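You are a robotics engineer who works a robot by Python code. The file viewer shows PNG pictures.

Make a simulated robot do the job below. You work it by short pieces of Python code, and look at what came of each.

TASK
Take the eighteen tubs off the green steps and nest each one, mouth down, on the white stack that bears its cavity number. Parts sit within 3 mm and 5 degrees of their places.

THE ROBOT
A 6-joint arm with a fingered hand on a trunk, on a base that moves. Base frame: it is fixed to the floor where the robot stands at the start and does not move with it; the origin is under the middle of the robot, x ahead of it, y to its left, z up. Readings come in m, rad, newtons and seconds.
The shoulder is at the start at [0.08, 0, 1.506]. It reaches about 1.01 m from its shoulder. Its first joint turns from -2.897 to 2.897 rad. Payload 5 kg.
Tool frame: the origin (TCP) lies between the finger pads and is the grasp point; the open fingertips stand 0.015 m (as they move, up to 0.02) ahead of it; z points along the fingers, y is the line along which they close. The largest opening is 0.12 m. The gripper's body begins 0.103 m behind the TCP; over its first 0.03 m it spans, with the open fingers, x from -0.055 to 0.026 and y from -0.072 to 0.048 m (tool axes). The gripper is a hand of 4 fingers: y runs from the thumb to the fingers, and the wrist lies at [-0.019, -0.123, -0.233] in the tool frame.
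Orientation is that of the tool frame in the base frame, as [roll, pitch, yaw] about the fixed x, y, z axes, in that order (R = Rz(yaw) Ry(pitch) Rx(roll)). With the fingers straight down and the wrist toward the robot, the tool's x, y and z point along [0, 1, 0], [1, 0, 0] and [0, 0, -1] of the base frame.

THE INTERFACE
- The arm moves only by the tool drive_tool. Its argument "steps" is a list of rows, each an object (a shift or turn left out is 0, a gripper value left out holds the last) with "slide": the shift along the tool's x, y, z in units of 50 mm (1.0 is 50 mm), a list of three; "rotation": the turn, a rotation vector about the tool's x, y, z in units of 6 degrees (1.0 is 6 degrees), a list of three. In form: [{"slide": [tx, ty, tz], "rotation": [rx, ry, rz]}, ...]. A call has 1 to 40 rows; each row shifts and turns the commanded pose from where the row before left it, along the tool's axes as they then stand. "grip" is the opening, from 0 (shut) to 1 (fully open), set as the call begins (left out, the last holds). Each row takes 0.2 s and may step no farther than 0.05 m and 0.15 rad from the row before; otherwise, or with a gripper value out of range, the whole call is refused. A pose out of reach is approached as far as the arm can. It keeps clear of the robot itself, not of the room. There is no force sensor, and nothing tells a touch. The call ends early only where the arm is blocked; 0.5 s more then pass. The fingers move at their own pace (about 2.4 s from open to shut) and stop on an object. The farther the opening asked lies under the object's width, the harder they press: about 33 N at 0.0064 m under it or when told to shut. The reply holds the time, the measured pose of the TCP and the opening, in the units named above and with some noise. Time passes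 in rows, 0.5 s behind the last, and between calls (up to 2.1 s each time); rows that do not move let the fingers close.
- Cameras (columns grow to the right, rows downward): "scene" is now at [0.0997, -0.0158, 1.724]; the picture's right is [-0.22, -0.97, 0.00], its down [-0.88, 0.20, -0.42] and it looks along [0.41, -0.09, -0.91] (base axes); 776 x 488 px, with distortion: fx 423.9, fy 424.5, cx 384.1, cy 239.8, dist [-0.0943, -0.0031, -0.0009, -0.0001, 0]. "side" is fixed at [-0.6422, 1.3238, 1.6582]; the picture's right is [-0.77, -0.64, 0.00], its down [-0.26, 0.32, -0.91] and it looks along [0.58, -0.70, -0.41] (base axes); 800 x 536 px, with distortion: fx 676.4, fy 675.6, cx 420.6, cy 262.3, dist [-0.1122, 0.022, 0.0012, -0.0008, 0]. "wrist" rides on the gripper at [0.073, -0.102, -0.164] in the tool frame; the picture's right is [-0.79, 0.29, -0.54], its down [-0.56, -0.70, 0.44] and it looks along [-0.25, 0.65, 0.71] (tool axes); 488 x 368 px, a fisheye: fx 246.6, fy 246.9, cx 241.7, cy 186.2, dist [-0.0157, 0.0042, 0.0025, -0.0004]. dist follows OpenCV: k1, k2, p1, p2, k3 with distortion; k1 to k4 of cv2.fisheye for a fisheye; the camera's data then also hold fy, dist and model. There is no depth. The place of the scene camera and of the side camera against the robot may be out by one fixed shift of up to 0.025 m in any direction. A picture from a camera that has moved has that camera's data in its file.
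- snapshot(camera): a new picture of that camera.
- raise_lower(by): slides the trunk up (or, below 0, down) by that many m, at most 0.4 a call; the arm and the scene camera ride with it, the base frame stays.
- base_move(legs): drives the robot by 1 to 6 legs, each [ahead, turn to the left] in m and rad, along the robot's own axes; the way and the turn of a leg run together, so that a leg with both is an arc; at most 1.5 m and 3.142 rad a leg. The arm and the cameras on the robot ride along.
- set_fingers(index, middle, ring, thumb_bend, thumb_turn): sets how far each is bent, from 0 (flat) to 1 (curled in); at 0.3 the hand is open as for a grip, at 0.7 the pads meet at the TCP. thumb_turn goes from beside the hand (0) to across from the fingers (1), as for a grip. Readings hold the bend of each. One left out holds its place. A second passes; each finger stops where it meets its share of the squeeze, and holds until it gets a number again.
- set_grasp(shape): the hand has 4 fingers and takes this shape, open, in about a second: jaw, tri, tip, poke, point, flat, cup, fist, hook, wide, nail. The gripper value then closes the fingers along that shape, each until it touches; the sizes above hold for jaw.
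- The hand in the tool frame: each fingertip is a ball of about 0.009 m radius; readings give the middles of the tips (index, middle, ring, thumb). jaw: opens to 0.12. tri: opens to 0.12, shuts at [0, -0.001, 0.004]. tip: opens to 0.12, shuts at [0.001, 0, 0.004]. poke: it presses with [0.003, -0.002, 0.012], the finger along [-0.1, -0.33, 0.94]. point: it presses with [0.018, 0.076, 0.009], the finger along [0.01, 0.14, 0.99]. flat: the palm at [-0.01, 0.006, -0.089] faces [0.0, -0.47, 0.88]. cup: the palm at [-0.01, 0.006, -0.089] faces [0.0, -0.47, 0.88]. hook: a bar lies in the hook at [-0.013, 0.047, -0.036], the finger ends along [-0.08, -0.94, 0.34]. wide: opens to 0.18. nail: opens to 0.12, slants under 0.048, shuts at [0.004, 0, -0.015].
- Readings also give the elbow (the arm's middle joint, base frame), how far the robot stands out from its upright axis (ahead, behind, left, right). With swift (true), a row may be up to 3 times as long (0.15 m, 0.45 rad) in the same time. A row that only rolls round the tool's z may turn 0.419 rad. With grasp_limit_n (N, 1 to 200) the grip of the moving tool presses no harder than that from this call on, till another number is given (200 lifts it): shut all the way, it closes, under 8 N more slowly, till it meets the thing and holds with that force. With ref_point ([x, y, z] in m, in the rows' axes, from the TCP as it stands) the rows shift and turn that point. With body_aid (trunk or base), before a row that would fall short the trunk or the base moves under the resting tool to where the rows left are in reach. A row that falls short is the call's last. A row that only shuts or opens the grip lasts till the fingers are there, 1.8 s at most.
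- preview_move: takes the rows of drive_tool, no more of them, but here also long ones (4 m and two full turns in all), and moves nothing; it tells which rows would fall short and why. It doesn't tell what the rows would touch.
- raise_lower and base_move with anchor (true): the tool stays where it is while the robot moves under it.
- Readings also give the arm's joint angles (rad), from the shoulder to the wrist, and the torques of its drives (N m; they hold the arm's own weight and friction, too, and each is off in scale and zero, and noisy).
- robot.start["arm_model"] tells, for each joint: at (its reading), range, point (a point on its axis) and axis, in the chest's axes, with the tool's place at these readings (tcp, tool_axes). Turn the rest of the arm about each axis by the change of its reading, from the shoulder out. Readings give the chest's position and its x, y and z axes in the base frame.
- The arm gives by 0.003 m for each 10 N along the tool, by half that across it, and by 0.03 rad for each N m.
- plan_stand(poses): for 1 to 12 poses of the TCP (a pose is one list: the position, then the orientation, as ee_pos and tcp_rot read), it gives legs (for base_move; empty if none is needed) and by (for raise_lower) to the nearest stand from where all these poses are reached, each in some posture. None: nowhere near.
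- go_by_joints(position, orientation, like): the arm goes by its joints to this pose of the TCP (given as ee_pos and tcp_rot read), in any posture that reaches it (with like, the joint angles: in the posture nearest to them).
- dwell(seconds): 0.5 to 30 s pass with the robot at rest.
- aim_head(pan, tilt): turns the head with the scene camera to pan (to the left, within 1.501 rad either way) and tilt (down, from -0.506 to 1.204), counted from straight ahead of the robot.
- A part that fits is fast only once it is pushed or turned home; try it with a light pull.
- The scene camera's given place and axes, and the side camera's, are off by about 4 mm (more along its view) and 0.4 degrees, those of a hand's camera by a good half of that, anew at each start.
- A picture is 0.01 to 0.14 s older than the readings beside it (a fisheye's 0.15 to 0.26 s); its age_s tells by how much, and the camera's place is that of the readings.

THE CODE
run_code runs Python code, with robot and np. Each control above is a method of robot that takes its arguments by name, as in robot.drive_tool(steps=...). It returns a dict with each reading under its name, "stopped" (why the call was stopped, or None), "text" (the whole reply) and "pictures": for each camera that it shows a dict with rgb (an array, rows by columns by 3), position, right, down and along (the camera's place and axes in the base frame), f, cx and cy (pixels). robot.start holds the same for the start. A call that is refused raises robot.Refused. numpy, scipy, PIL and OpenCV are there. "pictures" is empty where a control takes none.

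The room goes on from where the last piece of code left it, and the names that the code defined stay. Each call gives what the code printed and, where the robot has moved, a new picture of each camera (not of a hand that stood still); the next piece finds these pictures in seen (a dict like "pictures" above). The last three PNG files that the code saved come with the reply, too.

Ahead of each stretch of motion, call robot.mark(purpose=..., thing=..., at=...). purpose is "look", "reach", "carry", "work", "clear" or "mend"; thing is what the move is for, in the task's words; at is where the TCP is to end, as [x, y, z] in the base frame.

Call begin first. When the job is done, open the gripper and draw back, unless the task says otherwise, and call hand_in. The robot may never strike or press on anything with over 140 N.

Request:
begin()

```text
The code runs in /workdir/runs/start0.
time_s: 0.0
ee_pos: [0.4724, 0.3629, 1.1679]
tcp_rot: [3.141, -0.001, 1.571]
grip_width: 0.1198
shape: jaw
bend: [0.3, 0.3, 0.3, 0.3, 0.97]
fingertips: [[0.008, 0.0681, 0.0038], [-0.014, 0.0683, 0.0046], [-0.0348, 0.0687, -0.0006], [-0.0003, -0.0691, 0.0021]]
joint angles: [-0.902, 0.426, 0.0, 2.08, -0.548, -2.005, 0.539]
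joint torques: [1.53, 21.68, -0.99, 5.8, -0.78, 1.16, 0.01]
elbow: [0.2059, 0.1605, 1.1523]
trunk travel left (down, up): [-0.785, 0.055]
robot x, y, heading: [-0.0007, 0.0011, 0.007]
stands out: [0.565, 0.296, 0.453, 0.338]
chest position: [-0.0008, 0.0004, 1.5057]
chest axes: [[1.0, 0.0, -0.0001], [0.0, 1.0, -0.0001], [0.0001, 0.0001, 1.0]]
head pan, tilt: [-0.225, 1.138]
at 0 s; pictures: scene, wrist, side
```

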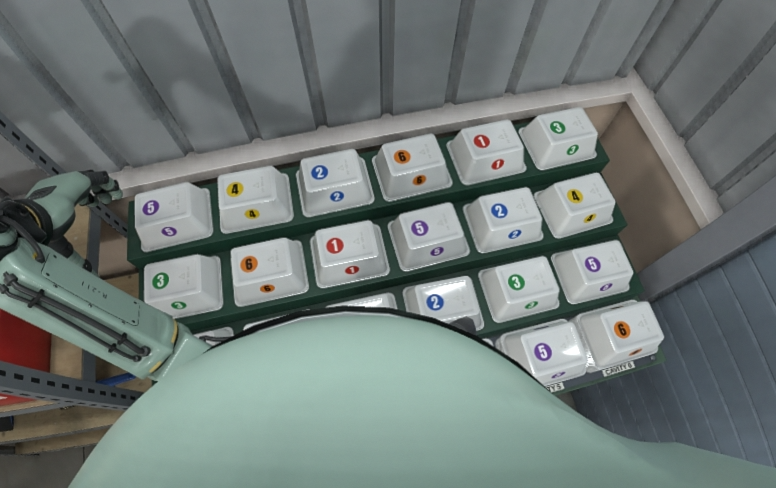

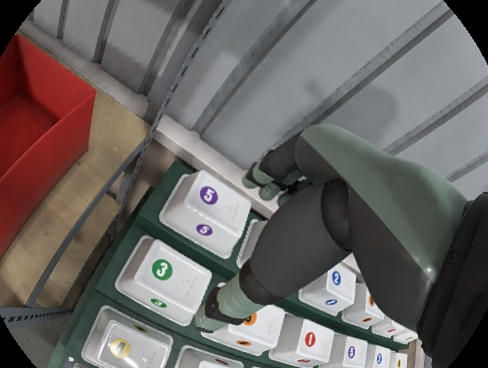

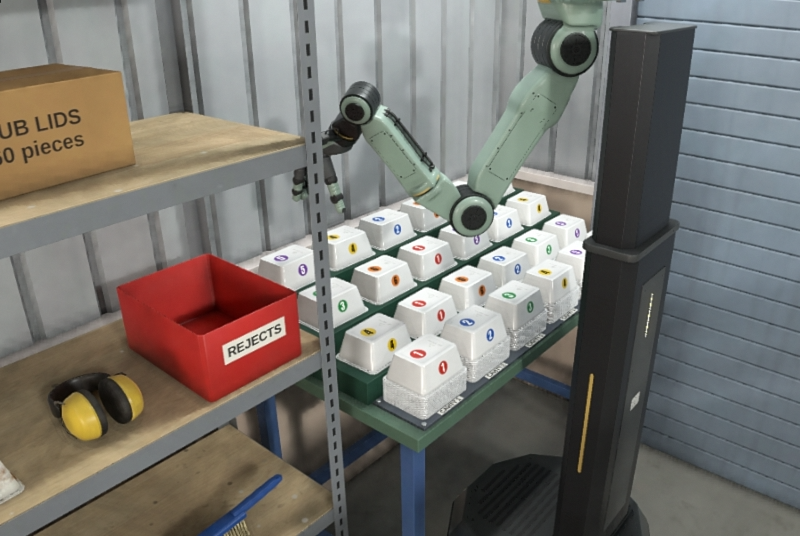

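```python
import pprint, cv2
from PIL import Image
s=robot.start
for k,v in s.items():
    if k!='pictures':
        print(k, ':', v)
for c,p in s['pictures'].items():
    print(c,{k:(v if k!='rgb' else v.shape) for k,v in p.items()})
def save(img,name,scale=1,box=None):
    if box is not None:
        x0,y0,x1,y1=box
        img=img[y0:y1,x0:x1]
    img=cv2.resize(np.ascontiguousarray(img),None,fx=scale,fy=scale,interpolation=cv2.INTER_CUBIC)
    Image.fromarray(img).save(name)
save(s['pictures']['scene']['rgb'],'a.png',3,(100,80,700,420))
save(s['pictures']['side']['rgb'],'b.png',4,(230,150,630,470))
save(s['pictures']['wrist']['rgb'],'c.png',3)
```

```text
stopped : None
text : time_s: 0.0
ee_pos: [0.4724, 0.3629, 1.1679]
tcp_rot: [3.141, -0.001, 1.571]
grip_width: 0.1198
shape: jaw
bend: [0.3, 0.3, 0.3, 0.3, 0.97]
fingertips: [[0.008, 0.0681, 0.0038], [-0.014, 0.0683, 0.0046], [-0.0348, 0.0687, -0.0006], [-0.0003, -0.0691, 0.0021]]
joint angles: [-0.902, 0.426, 0.0, 2.08, -0.548, -2.005, 0.539]
joint torques: [1.53, 21.68, -0.99, 5.8, -0.78, 1.16, 0.01]
elbow: [0.2059, 0.1605, 1.1523]
trunk travel left (down, up): [-0.785, 0.055]
robot x, y, heading: [-0.0007, 0.0011, 0.007]
stands out: [0.565, 0.296, 0.453, 0.338]
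chest position: [-0.0008, 0.0004, 1.5057]
chest axes: [[1.0, 0.0, -0.0001], [0.0, 1.0, -0.0001], [0.0001, 0.0001, 1.0]]
head pan, tilt: [-0.225, 1.138]
time_s : 0.0
ee_pos : [0.4724, 0.3629, 1.1679]
tcp_rot : [3.141, -0.001, 1.571]
grip_width : 0.1198
shape : jaw
bend : [0.3, 0.3, 0.3, 0.3, 0.97]
fingertips : [[0.008, 0.0681, 0.0038], [-0.014, 0.0683, 0.0046], [-0.0348, 0.0687, -0.0006], [-0.0003, -0.0691, 0.0021]]
joint angles : [-0.902, 0.426, 0.0, 2.08, -0.548, -2.005, 0.539]
joint torques : [1.53, 21.68, -0.99, 5.8, -0.78, 1.16, 0.01]
elbow : [0.2059, 0.1605, 1.1523]
trunk travel left (down, up) : [-0.785, 0.055]
robot x, y, heading : [-0.0007, 0.0011, 0.007]
stands out : [0.565, 0.296, 0.453, 0.338]
chest position : [-0.0008, 0.0004, 1.5057]
chest axes : [[1.0, 0.0, -0.0001], [0.0, 1.0, -0.0001], [0.0001, 0.0001, 1.0]]
head pan, tilt : [-0.225, 1.138]
arm_model : {'at': [-0.90251, 0.42586, 0.0, 2.08061, -0.54768, -2.00626, 0.53948], 'range': [[-2.86234, 2.86234], [-1.15192, 2.16421], [0.0, 0.0], [0.03491, 2.56563], [-2.86234, 2.86234], [-2.00713, 2.00713], [-3.00197, 3.00197]], 'point': [[0.0799, -0.0002, 0.1051], [0.0799, -0.0002, 0.0001], [0.1112, 0.0394, -0.1111], [0.206, 0.1595, -0.3547], [0.2653, 0.2346, -0.2901], [0.3502, 0.3422, -0.104], [0.3923, 0.3422, -0.1599]], 'axis': [[0.0001, 0.0001, -1.0], [0.7849, -0.6197, 0.0], [0.0, 0.0, 0.0], [0.7849, -0.6197, 0.0], [0.3676, 0.4655, 0.8051], [0.4103, -0.8581, 0.3088], [0.6017, 0.0002, -0.7987]], 'slides': [False, False, False, False, False, False, False], 'tcp': [0.4731, 0.3617, -0.337], 'tool_axes': [[0.0, 1.0, 0.0003], [1.0, 0.0, -0.0001], [-0.0001, 0.0003, -1.0]]}
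scene {'position': array([ 0.0997, -0.0158,  1.724 ]), 'right': array([-2.238e-01, -9.746e-01,  1.000e-04]), 'down': array([-0.8849,  0.2031, -0.4191]), 'along': array([ 0.4085, -0.0939, -0.9079]), 'f': 423.9, 'cx': 384.1, 'cy': 239.8, 'fy': 424.5, 'dist': array([-0.0943, -0.0031, -0.0009, -0.0001,  0.    ]), 'model': 'radial', 'age_s': 0.022, 'rgb': (488, 776, 3)}
wrist {'position': array([0.3708, 0.4356, 1.3322]), 'right': array([ 0.2898, -0.7902,  0.5399]), 'down': array([-0.7011, -0.5594, -0.4422]), 'along': array([ 0.6516, -0.2504, -0.7161]), 'f': 246.6, 'cx': 241.7, 'cy': 186.2, 'fy': 246.9, 'dist': array([-0.0157,  0.0042,  0.0025, -0.0004]), 'model': 'fisheye', 'age_s': 0.177, 'rgb': (368, 488, 3)}
side {'position': array([-0.6422,  1.3238,  1.6582]), 'right': array([-0.7685, -0.6398,  0.    ]), 'down': array([-0.2637,  0.3167, -0.9111]), 'along': array([ 0.583 , -0.7002, -0.4121]), 'f': 676.4, 'cx': 420.6, 'cy': 262.3, 'fy': 675.6, 'dist': array([-0.1122,  0.022 ,  0.0012, -0.0008,  0.    ]), 'model': 'radial', 'age_s': 0.048, 'rgb': (536, 800, 3)}
at 0 s; pictures: a.png, b.png, c.png
```

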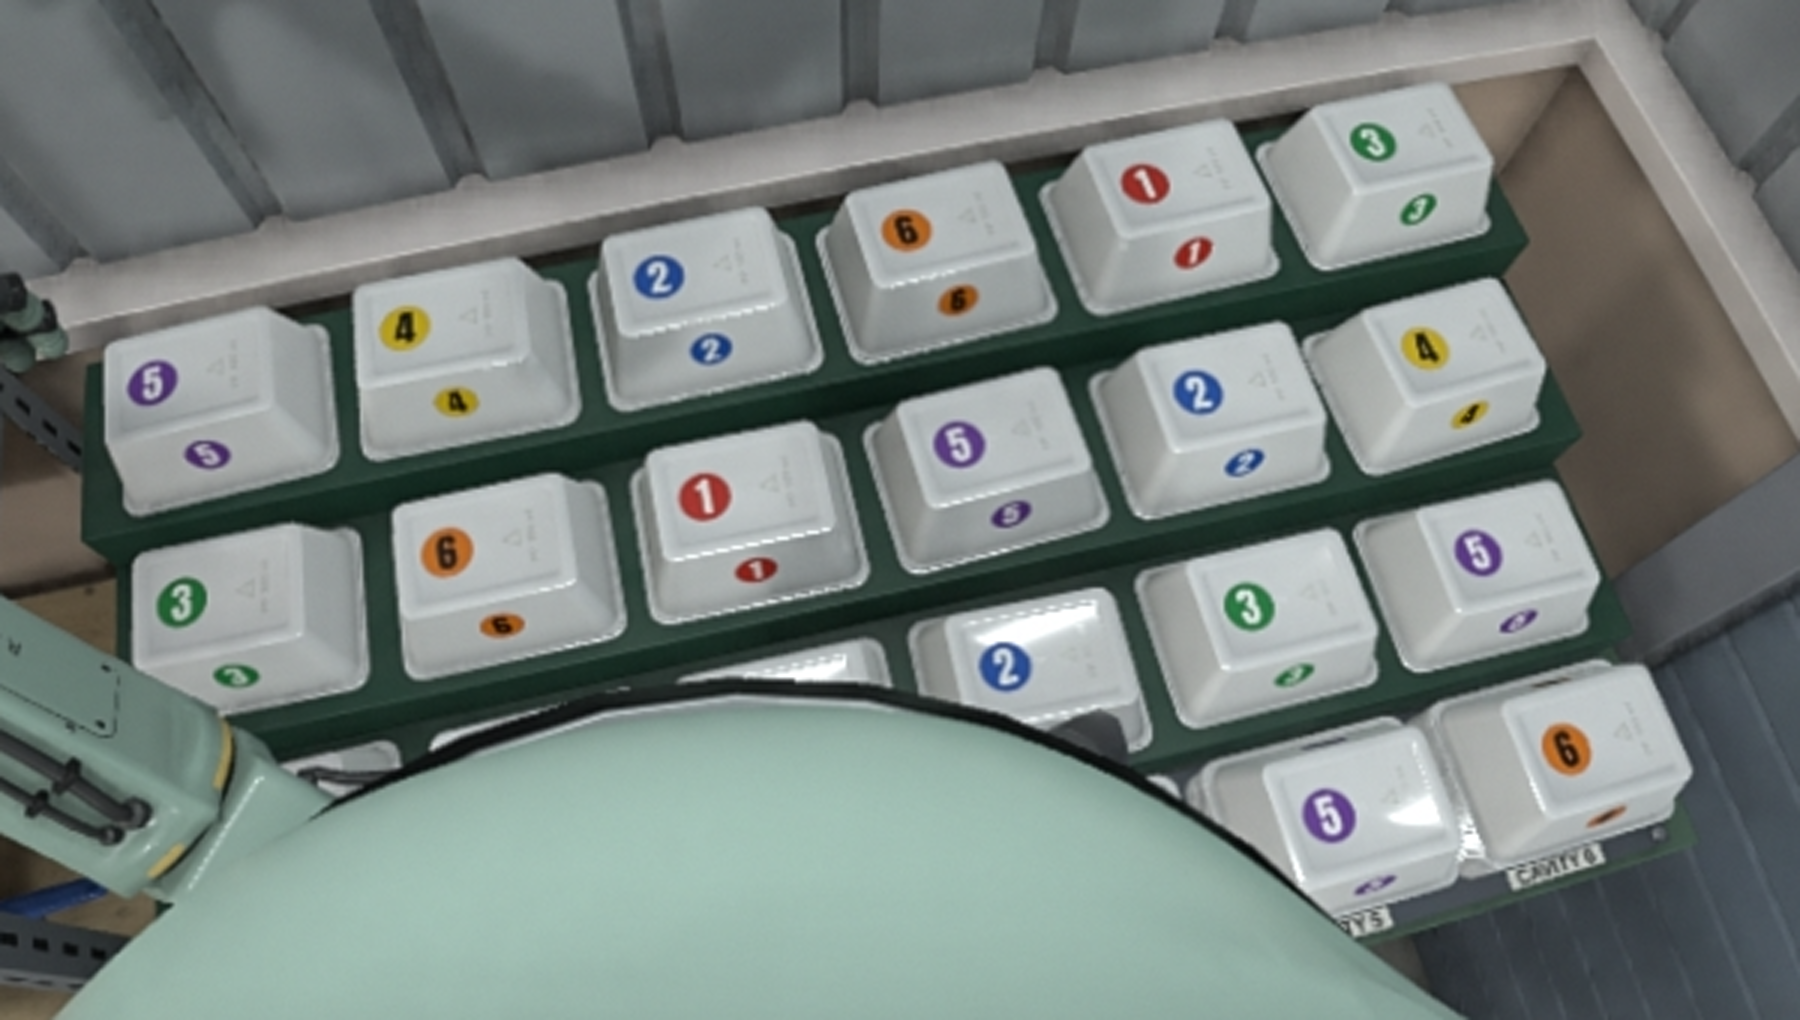

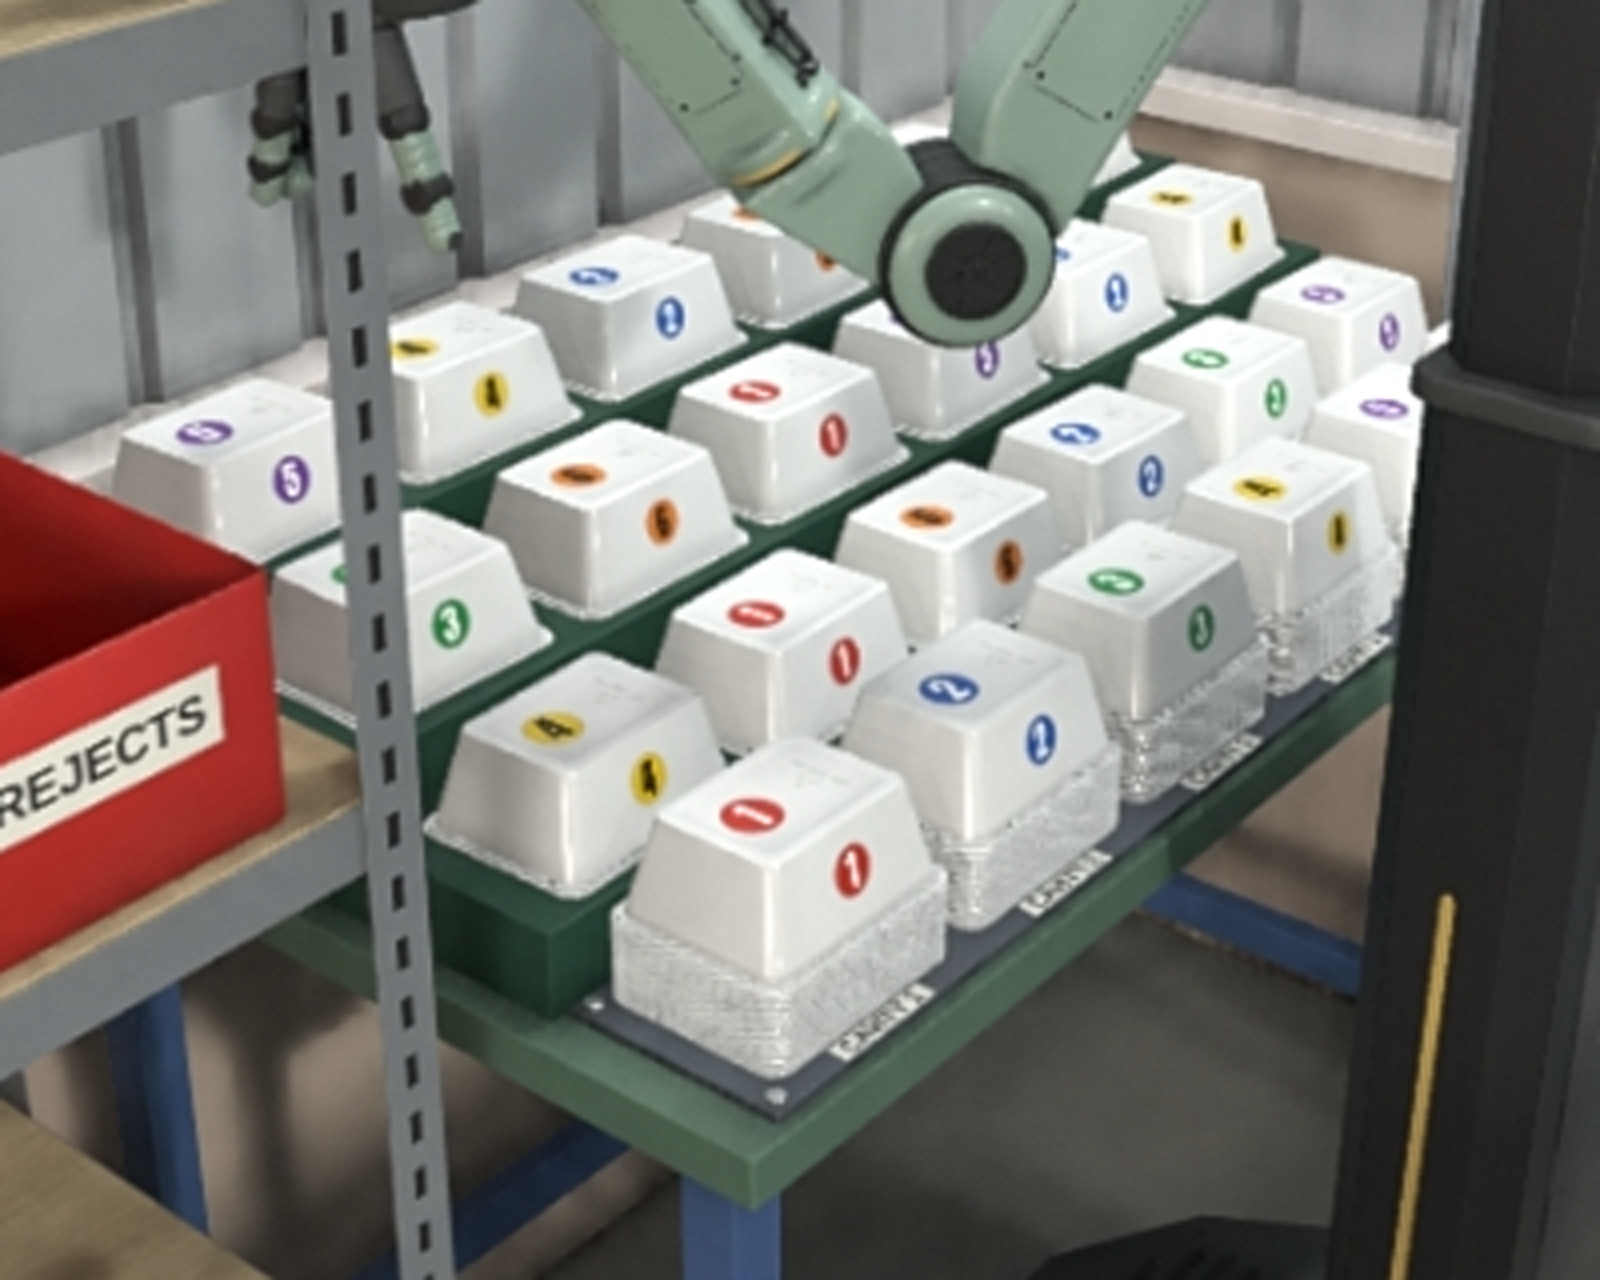

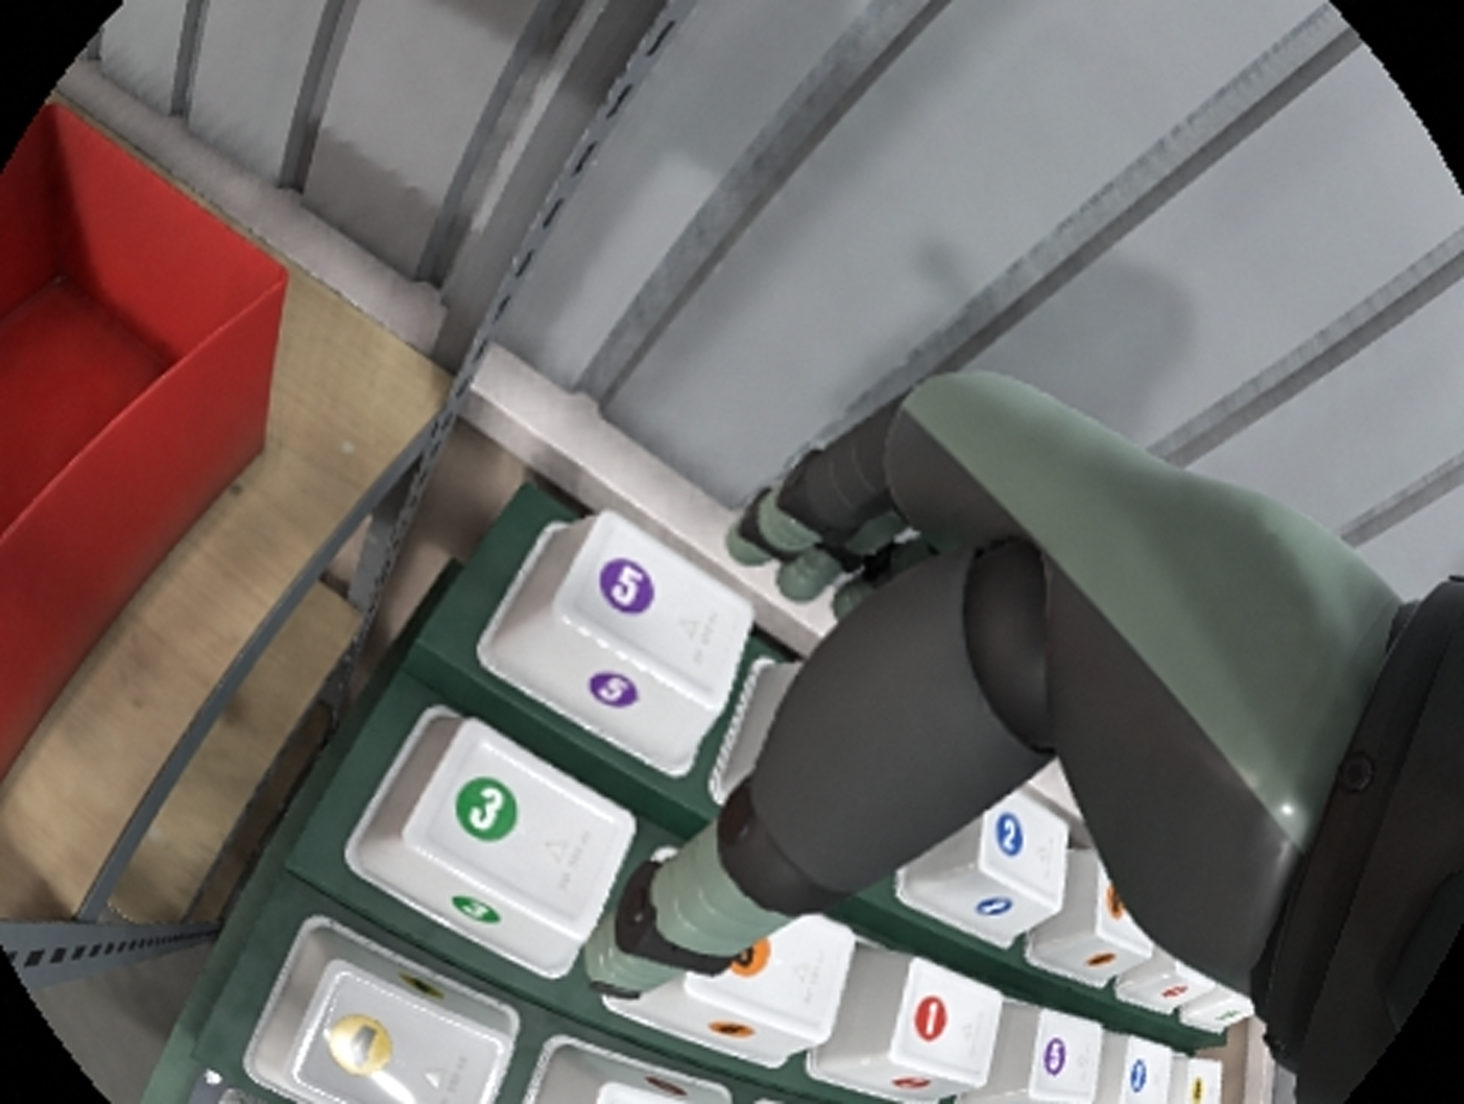

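```python
import time
from scipy.spatial.transform import Rotation as Rot
def avg(cam,n=8):
    ims=[];ps=[]
    for i in range(n):
        r=robot.snapshot(camera=cam)
        p=r['pictures'][cam]
        ims.append(p['rgb'].astype(np.float32));ps.append(p)
    q=dict(ps[-1]); q['rgb']=np.clip(np.mean(ims,0)+0.5,0,255).astype(np.uint8); q['f32']=np.mean(ims,0)
    for k in ['position','right','down','along']:
        q[k]=np.mean([p[k] for p in ps],0)
    q['r']={k:v for k,v in r.items() if k!='pictures'}
    return q
t=time.time()
P0={c:avg(c,6) for c in ['scene','side','wrist']}
print(time.time()-t)
for c in P0: print(c,P0[c]['position'],P0[c]['along'],P0[c]['r'].get('time_s'), list(P0[c]['r'].keys()))
def camR(p):
    R=np.stack([p['right'],p['down'],p['along']],1)
    U,_,Vt=np.linalg.svd(R); return U@Vt
def proj(p,X,R=None,C=None):
    X=np.asarray(X,float); sh=X.shape[:-1]; X=X.reshape(-1,3)
    if R is None: R=camR(p)
    if C is None: C=p['position']
    Y=(X-C)@R
    d=p['dist']
    if p['model']=='fisheye':
        r=np.hypot(Y[:,0],Y[:,1]); th=np.arctan2(r,Y[:,2])
        td=th*(1+d[0]*th**2+d[1]*th**4+d[2]*th**6+d[3]*th**8)
        k=td/np.maximum(r,1e-12); x=Y[:,0]*k; y=Y[:,1]*k
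    else:
        a=Y[:,0]/Y[:,2]; b=Y[:,1]/Y[:,2]; r2=a*a+b*b
        k=1+d[0]*r2+d[1]*r2**2+d[4]*r2**3
        x=a*k+2*d[2]*a*b+d[3]*(r2+2*a*a); y=b*k+d[2]*(r2+2*b*b)+2*d[3]*a*b
    return np.stack([p['f']*x+p['cx'],p['fy']*y+p['cy']],1).reshape(*sh,2)
def ray(p,uv,R=None):
    uv=np.asarray(uv,float).reshape(-1,1,2)
    K=np.array([[p['f'],0,p['cx']],[0,p['fy'],p['cy']],[0,0,1]])
    if p['model']=='fisheye':
        n=cv2.fisheye.undistortPoints(uv,K,np.array(p['dist'],float)).reshape(-1,2)
    else:
        n=cv2.undistortPointsIter(uv,K,np.array(p['dist'],float),None,None,(3,50,1e-9)).reshape(-1,2)
    v=np.c_[n,np.ones(len(n))]; v/=np.linalg.norm(v,axis=1)[:,None]
    if R is None: R=camR(p)
    return v@R.T
def tri(obs):
    A=np.zeros((3,3));b=np.zeros(3)
    for p,uv in obs:
        d=ray(p,uv)[0]; M=np.eye(3)-np.outer(d,d); A+=M; b+=M@p['position']
    X=np.linalg.solve(A,b)
    return X,[np.round(proj(p,X)-uv,1) for p,uv in obs]
# blobs
def blobs(p,smin=70,amin=12):
    hsv=cv2.cvtColor(p['rgb'],cv2.COLOR_RGB2HSV)
    m=((hsv[...,1]>smin)&(hsv[...,2]>70)).astype(np.uint8)
    m=cv2.morphologyEx(m,cv2.MORPH_CLOSE,np.ones((3,3),np.uint8))
    cs,_=cv2.findContours(m,cv2.RETR_EXTERNAL,cv2.CHAIN_APPROX_NONE)
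    out=[]
    for c in cs:
        h=cv2.convexHull(c); a=cv2.contourArea(h)
        if amin<a<900 and len(c)>=5:
            M=cv2.moments(h); out.append((round(M['m10']/M['m00'],1),round(M['m01']/M['m00'],1),int(a)))
    return out
for c in P0: print(c,blobs(P0[c]))
save(P0['scene']['rgb'],'a.png',5,(110,120,430,350))
save(P0['scene']['rgb'],'b.png',5,(380,90,700,410))
save(P0['side']['rgb'],'c.png',7,(320,260,600,450))
```

```text
17.982301473617554
scene [ 0.0997 -0.0158  1.724 ] [ 0.4085 -0.0939 -0.9079] None ['stopped', 'text', 'taken']
side [-0.6422  1.3238  1.6582] [ 0.583  -0.7002 -0.4121] None ['stopped', 'text', 'taken']
wrist [0.3708 0.4356 1.3322] [ 0.6516 -0.2504 -0.7161] None ['stopped', 'text', 'taken']
scene [(66.2, 440.8, 689), (16.2, 401.7, 445), (138.0, 384.3, 161), (119.8, 380.4, 116), (116.3, 370.4, 29), (155.2, 366.7, 32), (635.5, 351.6, 15), (542.6, 351.5, 209), (621.6, 329.3, 205), (174.5, 331.6, 55), (526.2, 319.7, 97), (174.4, 305.4, 18), (182.3, 304.3, 21), (277.1, 302.8, 21), (434.7, 302.0, 207), (318.5, 290.6, 96), (266.8, 288.0, 84), (515.9, 281.9, 180), (126.5, 283.5, 367), (160.3, 280.4, 182), (351.6, 269.6, 74), (592.2, 264.0, 153), (248.5, 263.7, 210), (334.4, 245.2, 194), (514.2, 233.9, 62), (164.7, 231.8, 23), (172.7, 230.5, 21), (419.4, 227.8, 171), (589.5, 217.9, 55), (251.9, 213.5, 105), (34.1, 215.9, 48), (78.4, 229.5, 644), (498.9, 210.4, 170), (150.4, 207.4, 152), (336.6, 195.8, 95), (574.6, 195.6, 159), (234.4, 189.0, 185), (418.9, 179.6, 88), (319.0, 172.0, 178), (497.4, 163.8, 78), (401.9, 156.4, 171), (572.0, 149.6, 58), (481.2, 141.0, 145), (557.1, 127.0, 117)]
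side [(585.3, 421.8, 427), (368.7, 376.5, 197), (541.6, 381.4, 462), (442.8, 367.0, 79), (417.5, 353.4, 90), (391.6, 344.2, 83), (490.0, 334.5, 51), (367.8, 331.6, 81), (466.7, 321.9, 63), (440.6, 315.0, 54), (530.0, 306.6, 26), (418.5, 303.4, 53), (342.2, 305.7, 64), (508.7, 295.0, 35), (481.5, 290.2, 42), (564.1, 282.7, 31), (461.3, 279.0, 42), (395.0, 280.0, 62), (544.7, 272.0, 39), (374.0, 268.5, 48), (342.8, 270.3, 60), (517.2, 268.4, 32), (460.1, 262.9, 38), (498.4, 258.0, 29), (437.9, 258.4, 43), (418.4, 247.6, 27), (386.0, 250.4, 46), (352.5, 248.0, 61), (498.2, 243.5, 79), (332.3, 236.8, 34), (523.3, 230.1, 24), (397.0, 229.0, 38), (508.8, 222.5, 18), (377.9, 218.6, 23), (552.0, 215.1, 14), (538.6, 207.8, 18), (421.5, 192.6, 31), (544.5, 1.0, 18)]
wrist [(278.6, 364.6, 67), (379.0, 358.2, 26), (351.0, 352.3, 41), (243.8, 342.8, 38), (122.2, 345.2, 143), (309.6, 339.1, 102), (378.0, 335.7, 146), (366.5, 319.4, 15), (250.2, 319.4, 98), (331.0, 301.8, 34), (154.1, 300.8, 18), (371.2, 300.5, 34), (315.5, 307.7, 443), (335.9, 277.7, 82), (161.6, 269.4, 293), (236.7, 248.1, 24), (209.1, 252.7, 604), (207.8, 230.9, 38), (199.8, 227.9, 32), (148.2, 216.3, 65), (208.3, 195.1, 213)]
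at 0 s; pictures: a.png, b.png, c.png
```

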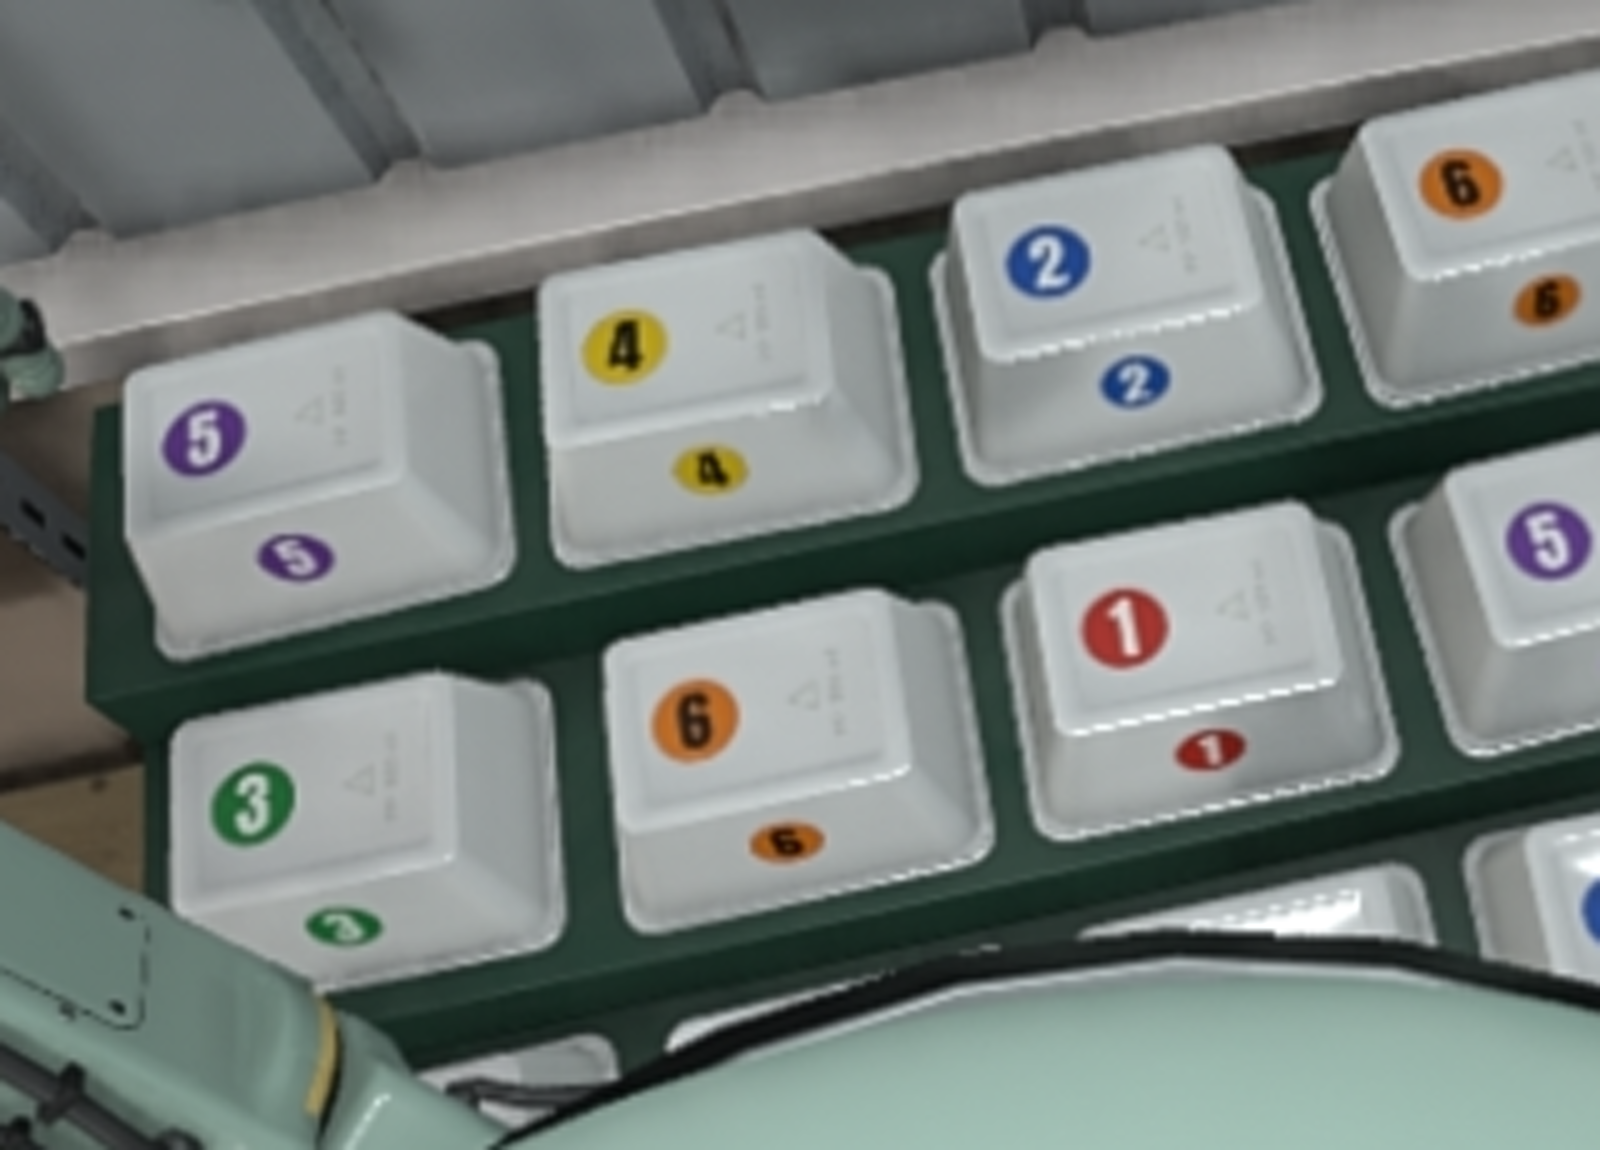

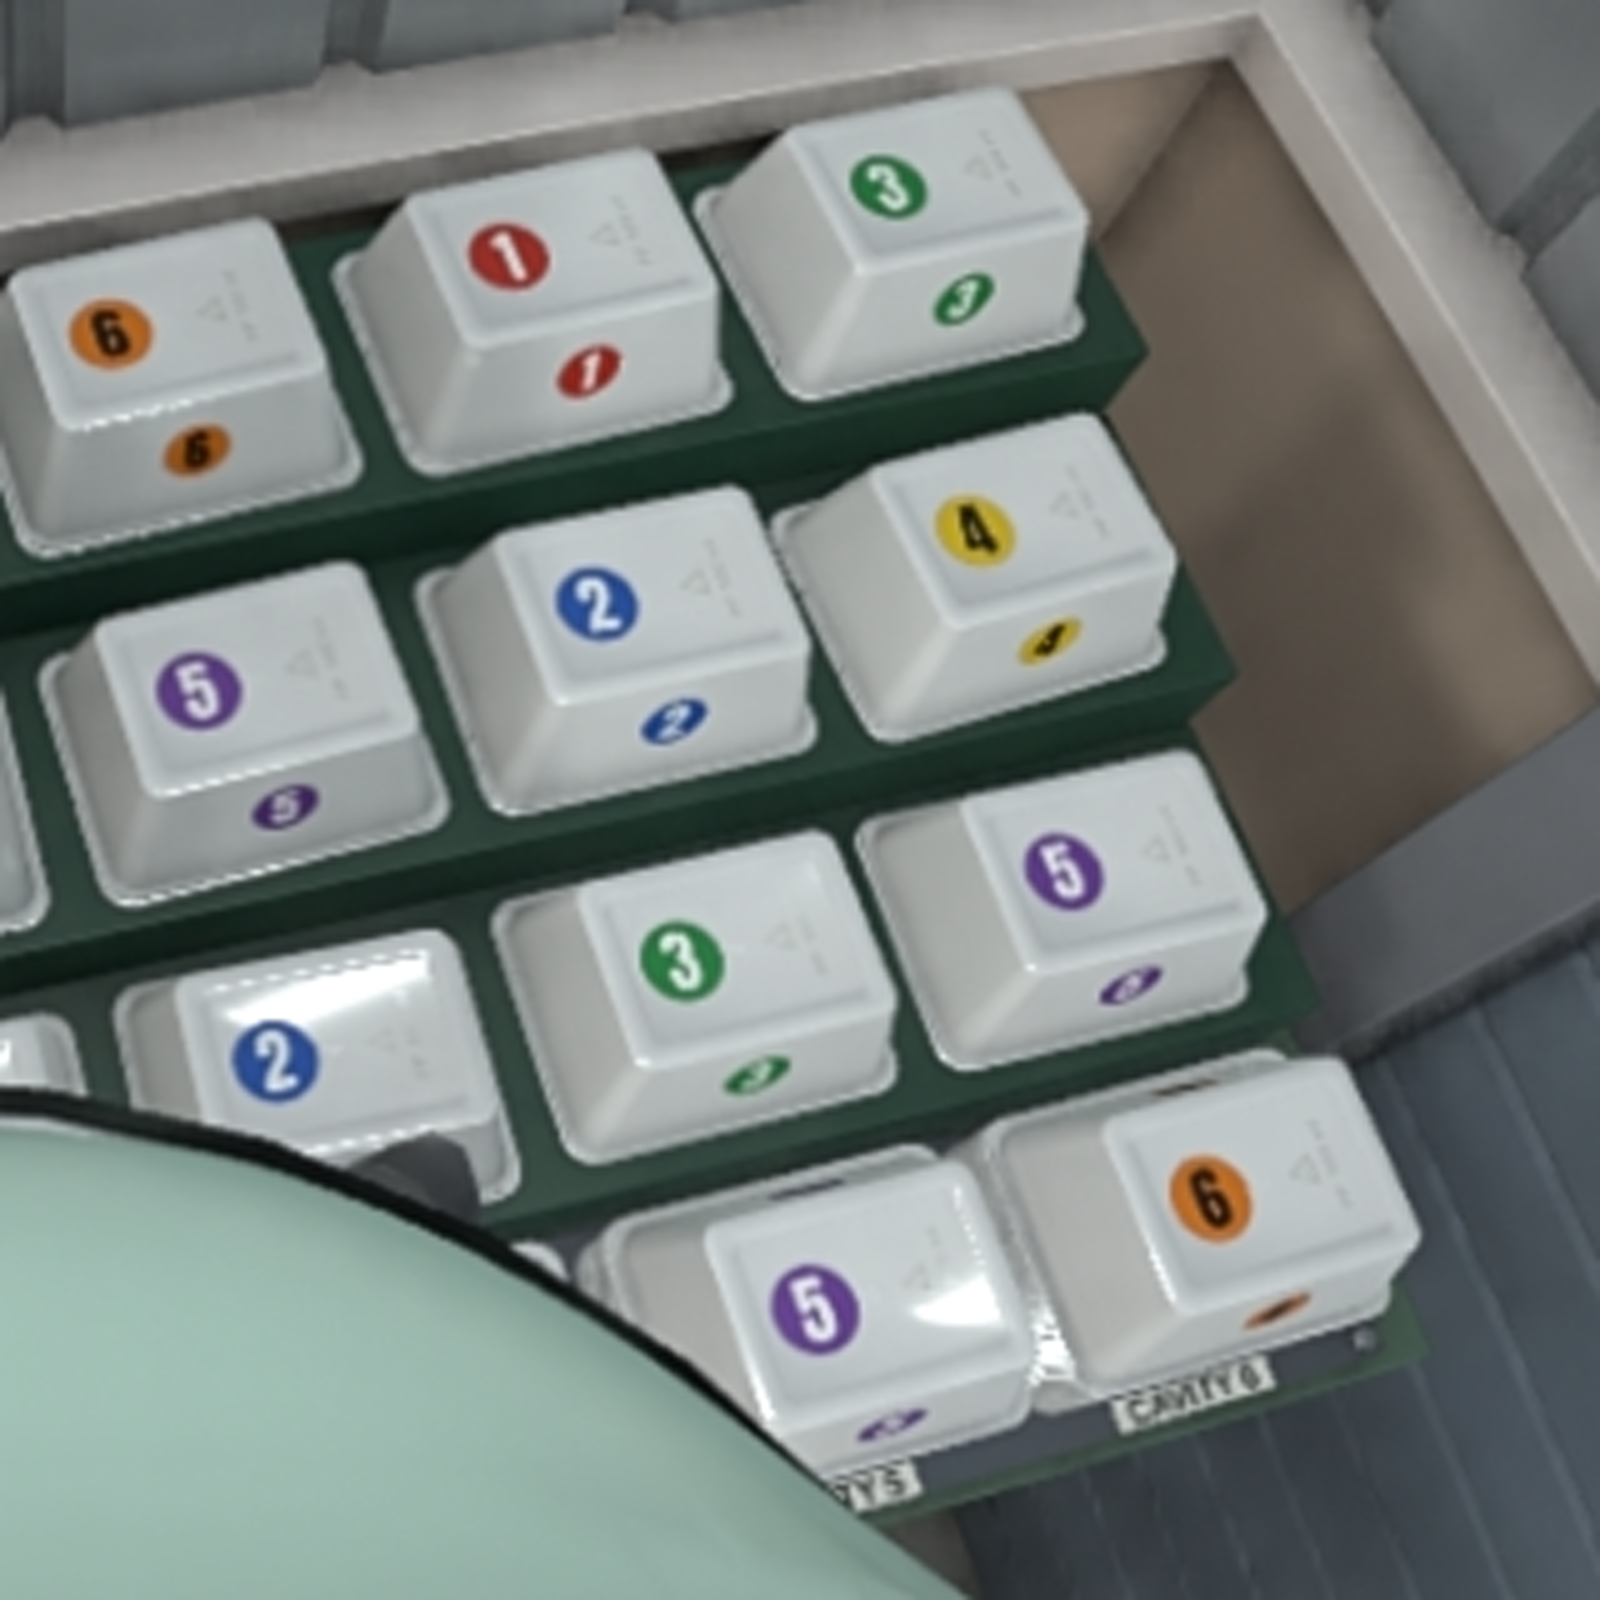

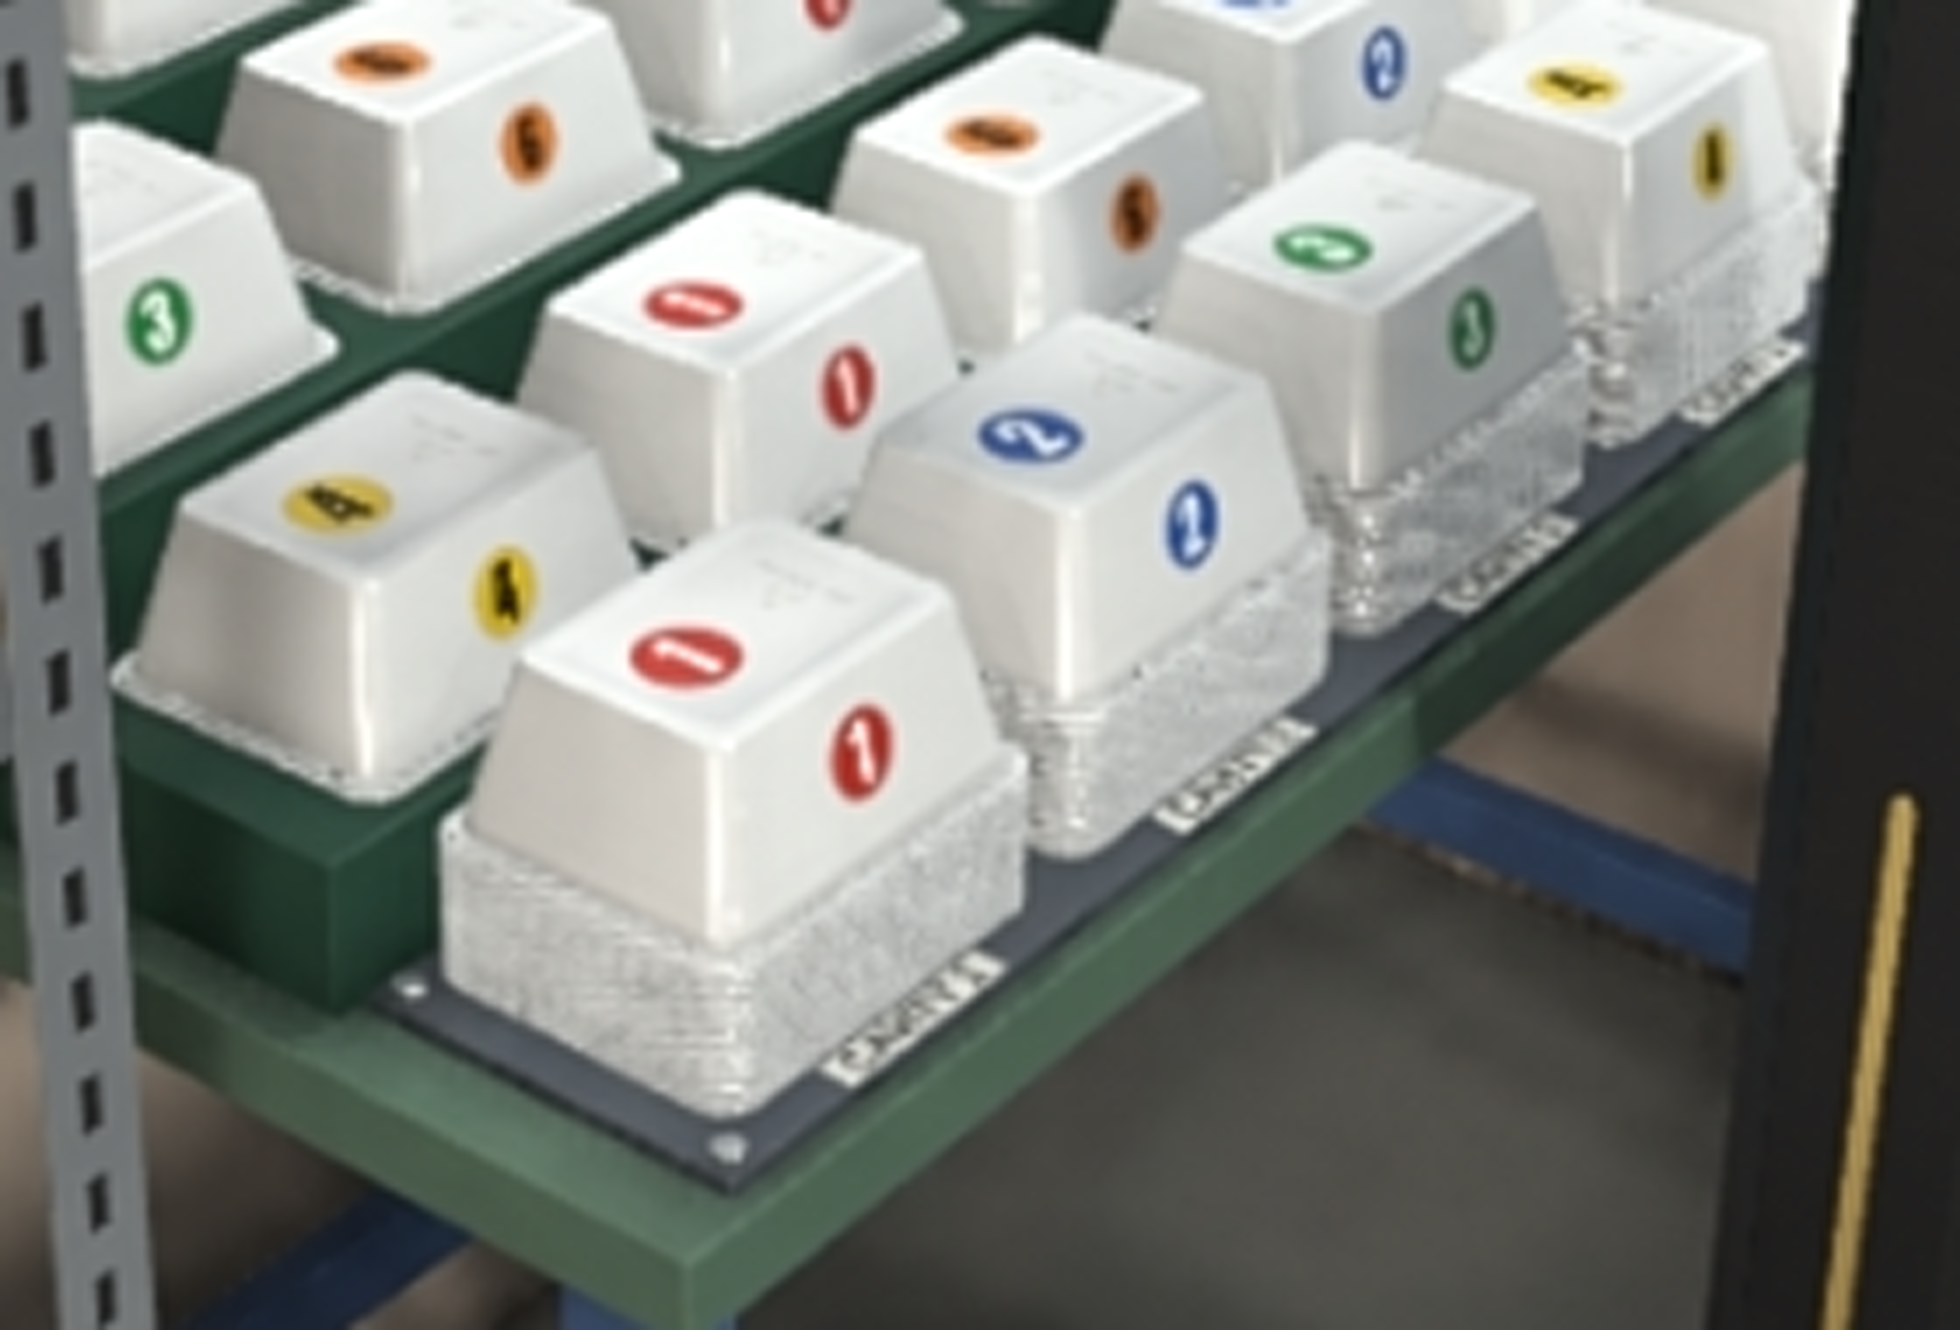

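```python
from scipy.optimize import least_squares
from scipy.ndimage import map_coordinates
def refine(p,uv,rad=12,dbg=False):
    img=p.get('f32',p['rgb'].astype(np.float32))
    u,v=uv; S=6
    g=np.arange(-rad,rad+1e-6,1/S)
    U,V=np.meshgrid(u+g,v+g)
    w=np.stack([map_coordinates(img[...,k],[V,U],order=3,mode='nearest') for k in range(3)],-1)
    ch=(w.max(-1)-w.min(-1))
    mn=w.min(-1)
    c=len(g)//2
    rr=np.hypot(U-u,V-v)
    # min channel separates colour/black from white
    inner=rr<rad*0.55
    lo=np.percentile(mn[inner],10)
    chh=np.percentile(ch[inner],90)
    m=(ch>0.5*chh).astype(np.uint8)
    n,lab,st,cen=cv2.connectedComponentsWithStats(m)
    keep=np.zeros_like(m)
    for i in range(1,n):
        if np.min(rr[lab==i])<rad*0.4 and st[i,4]>S*S*1.5: keep[lab==i]=1
    if keep.sum()==0: return None
    h=cv2.convexHull(cv2.findNonZero(keep))
    mm=np.zeros_like(m); cv2.fillConvexPoly(mm,h,1)
    M=cv2.moments(mm,True)
    cu=u+g[0]+M['m10']/M['m00']/S; cv=v+g[0]+M['m01']/M['m00']/S
    if dbg:
        o=np.clip(w,0,255).astype(np.uint8).copy(); cv2.polylines(o,[h],True,(0,255,255),1); return (cu,cv),o
    return (cu,cv)
obs0={'scene':{
'A0':((150.4,207.4),(168.6,231.2)),'A1':((234.4,189),(251.9,213.5)),'A2':((319,172),(336.6,195.8)),'A3':((401.9,156.4),(418.9,179.6)),'A4':((481.2,141),(497.4,163.8)),'A5':((557.1,127),(572,149.6)),
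'B0':((160.3,280.4),(178.3,304.9)),'B1':((248.5,263.7),(266.8,288)),'B2':((334.4,245.2),(351.6,269.6)),'B3':((419.4,227.8),(436.5,250.8)),'B4':((498.9,210.4),(514.2,233.9)),'B5':((574.6,195.6),(589.5,217.9)),
'C3':((434.7,302),None),'C4':((515.9,281.9),(531,304.5)),'C5':((592.2,264),(605.7,286.5)),'S4':((542.6,351.5),(558,374.5)),'S5':((621.6,329.3),(635.5,351.6))},
'side':{'A0':((280.7,257.5),(302.5,269.3)),'A1':(None,(352.5,248)),'A2':((377.9,218.6),(397,229)),'B0':(None,(342.2,305.7)),'B1':((374,268.5),(395,280)),'B2':((418.4,247.6),(437.9,258.4)),'B4':(None,(508.8,222.5)),'B5':((522.5,199),(538.6,207.8)),
'C0':((367.8,331.6),(391.6,344.2)),'C1':((418.5,303.4),(440.6,315)),'C2':((461.3,279),(481.5,290.2)),'C3':((498.4,258),(517.2,268.4)),'C4':((530.7,239),(548.5,249)),'C5':((560,223),(577,232.5)),
'S0':((417.5,353.4),(442.8,367)),'S1':((466.7,321.9),(490,334.5)),'S2':((508.7,295),(530,306.6)),'S3':((544.7,272),(564.1,282.7)),'S4':((575.7,251.7),None)},
'wrist':{'A0':((208.3,195.1),(204,229.4)),'B0':((161.6,269.4),(158.3,302.5)),'C0':((119,347.5),None),'B1':(None,(243.8,342.8)),'B2':((309.6,339.1),(303.5,360.5)),'A2':((335.9,277.7),(331,301.8)),'B3':((351,352.3),None),'B4':((379,358.2),None),'A3':(None,(366.5,319.4))}}
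OB={}
tiles=[]
for c in obs0:
    for n,(T,F) in obs0[c].items():
        for k,uv in (('T',T),('F',F)):
            if uv is None: continue
            q,o=refine(P0[c],uv,12 if c!='wrist' else 14,True)
            OB[c,n,k]=np.array(q)
            o=cv2.resize(o,(130,130)); cv2.putText(o,c[:2]+n+k,(2,12),0,0.45,(255,0,0),1); tiles.append(o)
            if np.hypot(*(np.array(q)-uv))>0.8: print(c,n,k,uv,np.round(q,1))
while len(tiles)%12: tiles.append(np.zeros_like(tiles[0]))
Image.fromarray(np.vstack([np.hstack(tiles[i:i+12]) for i in range(0,len(tiles),12)])).save('a.png')
for n in [r+str(i) for r in 'ABCS' for i in range(6)]:
    for k in 'TF':
        o=[(P0[c],OB[c,n,k]) for c in P0 if (c,n,k) in OB]
        if len(o)>1:
            X,res=tri(o); print(n,k,np.round(X,4),[c for c in P0 if (c,n,k) in OB],res)
```

```text
wrist C0 T (119, 347.5) [120.6 347.3]
A0 T [0.6208 0.3633 0.9754] ['scene', 'side', 'wrist'] [array([ 0.6, -1.4]), array([-2. , -1.5]), array([-2.1,  4. ])]
A0 F [0.5726 0.3364 0.947 ] ['scene', 'side', 'wrist'] [array([ 0.9, -1.5]), array([-2.1, -1.1]), array([-2. ,  3.9])]
A1 F [0.5679 0.1598 0.947 ] ['scene', 'side'] [array([0.7, 0.9]), array([-0.8, -0.5])]
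A2 T [0.6228 0.0029 0.9742] ['scene', 'side', 'wrist'] [array([ 1. , -0.8]), array([-1.6, -1.1]), array([-1.4,  2.3])]
A2 F [ 0.5736 -0.0234  0.9466] ['scene', 'side', 'wrist'] [array([ 1.1, -0.8]), array([-1.6, -1. ]), array([-1.4,  2.1])]
A3 F [ 0.5739 -0.2017  0.9497] ['scene', 'wrist'] [array([-0.2, -1.4]), array([-0.6,  0.9])]
B0 T [0.4788 0.3693 0.922 ] ['scene', 'wrist'] [array([ 0.3, -2.4]), array([-2.,  2.])]
B0 F [0.4263 0.3425 0.8945] ['scene', 'side', 'wrist'] [array([ 1.2, -1.4]), array([-2. , -0.3]), array([-1.2,  3.1])]
B1 T [0.467  0.1826 0.9241] ['scene', 'side'] [array([0.7, 0.8]), array([-0.7, -0.4])]
B1 F [0.422  0.1554 0.8951] ['scene', 'side', 'wrist'] [array([ 1.5, -1.2]), array([-1.6, -0.5]), array([-1.6,  2.2])]
B2 T [0.4726 0.0015 0.9231] ['scene', 'side', 'wrist'] [array([ 1.3, -1. ]), array([-1.4, -0.7]), array([-1.5,  1.9])]
B2 F [ 0.4223 -0.023   0.8956] ['scene', 'side', 'wrist'] [array([ 1.4, -0.9]), array([-1.4, -0.6]), array([-1.4,  1.7])]
B3 T [ 0.4725 -0.1774  0.9264] ['scene', 'wrist'] [array([-0.1, -1.6]), array([-0.7,  1. ])]
B4 T [ 0.4741 -0.3564  0.926 ] ['scene', 'wrist'] [array([-0.1, -1.1]), array([-0.4,  0.6])]
B4 F [ 0.4208 -0.3837  0.8951] ['scene', 'side'] [array([0.8, 0.8]), array([-0.8, -0.1])]
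B5 T [ 0.4685 -0.5395  0.9218] ['scene', 'side'] [array([0.8, 0.7]), array([-0.7, -0.1])]
B5 F [ 0.4203 -0.5683  0.8937] ['scene', 'side'] [array([0.8, 0.7]), array([-0.7, -0.1])]
C0 T [0.323  0.3617 0.8672] ['side', 'wrist'] [array([-1.8,  0.4]), array([1.1, 2.1])]
C3 T [ 0.3188 -0.1754  0.8729] ['scene', 'side'] [array([0.7, 0.8]), array([-0.7, -0.1])]
C4 T [ 0.3215 -0.3574  0.8724] ['scene', 'side'] [array([0.7, 0.7]), array([-0.7, -0.1])]
C4 F [ 0.2718 -0.3831  0.8447] ['scene', 'side'] [array([0.8, 0.7]), array([-0.7, -0. ])]
C5 T [ 0.3206 -0.5402  0.8721] ['scene', 'side'] [array([0.8, 0.6]), array([-0.6, -0. ])]
C5 F [ 0.2704 -0.5655  0.8436] ['scene', 'side'] [array([0.8, 0.6]), array([-0.6,  0. ])]
S4 T [ 0.169  -0.36    0.8723] ['scene', 'side'] [array([0.7, 0.6]), array([-0.6,  0. ])]
at 0 s; pictures: a.png
```

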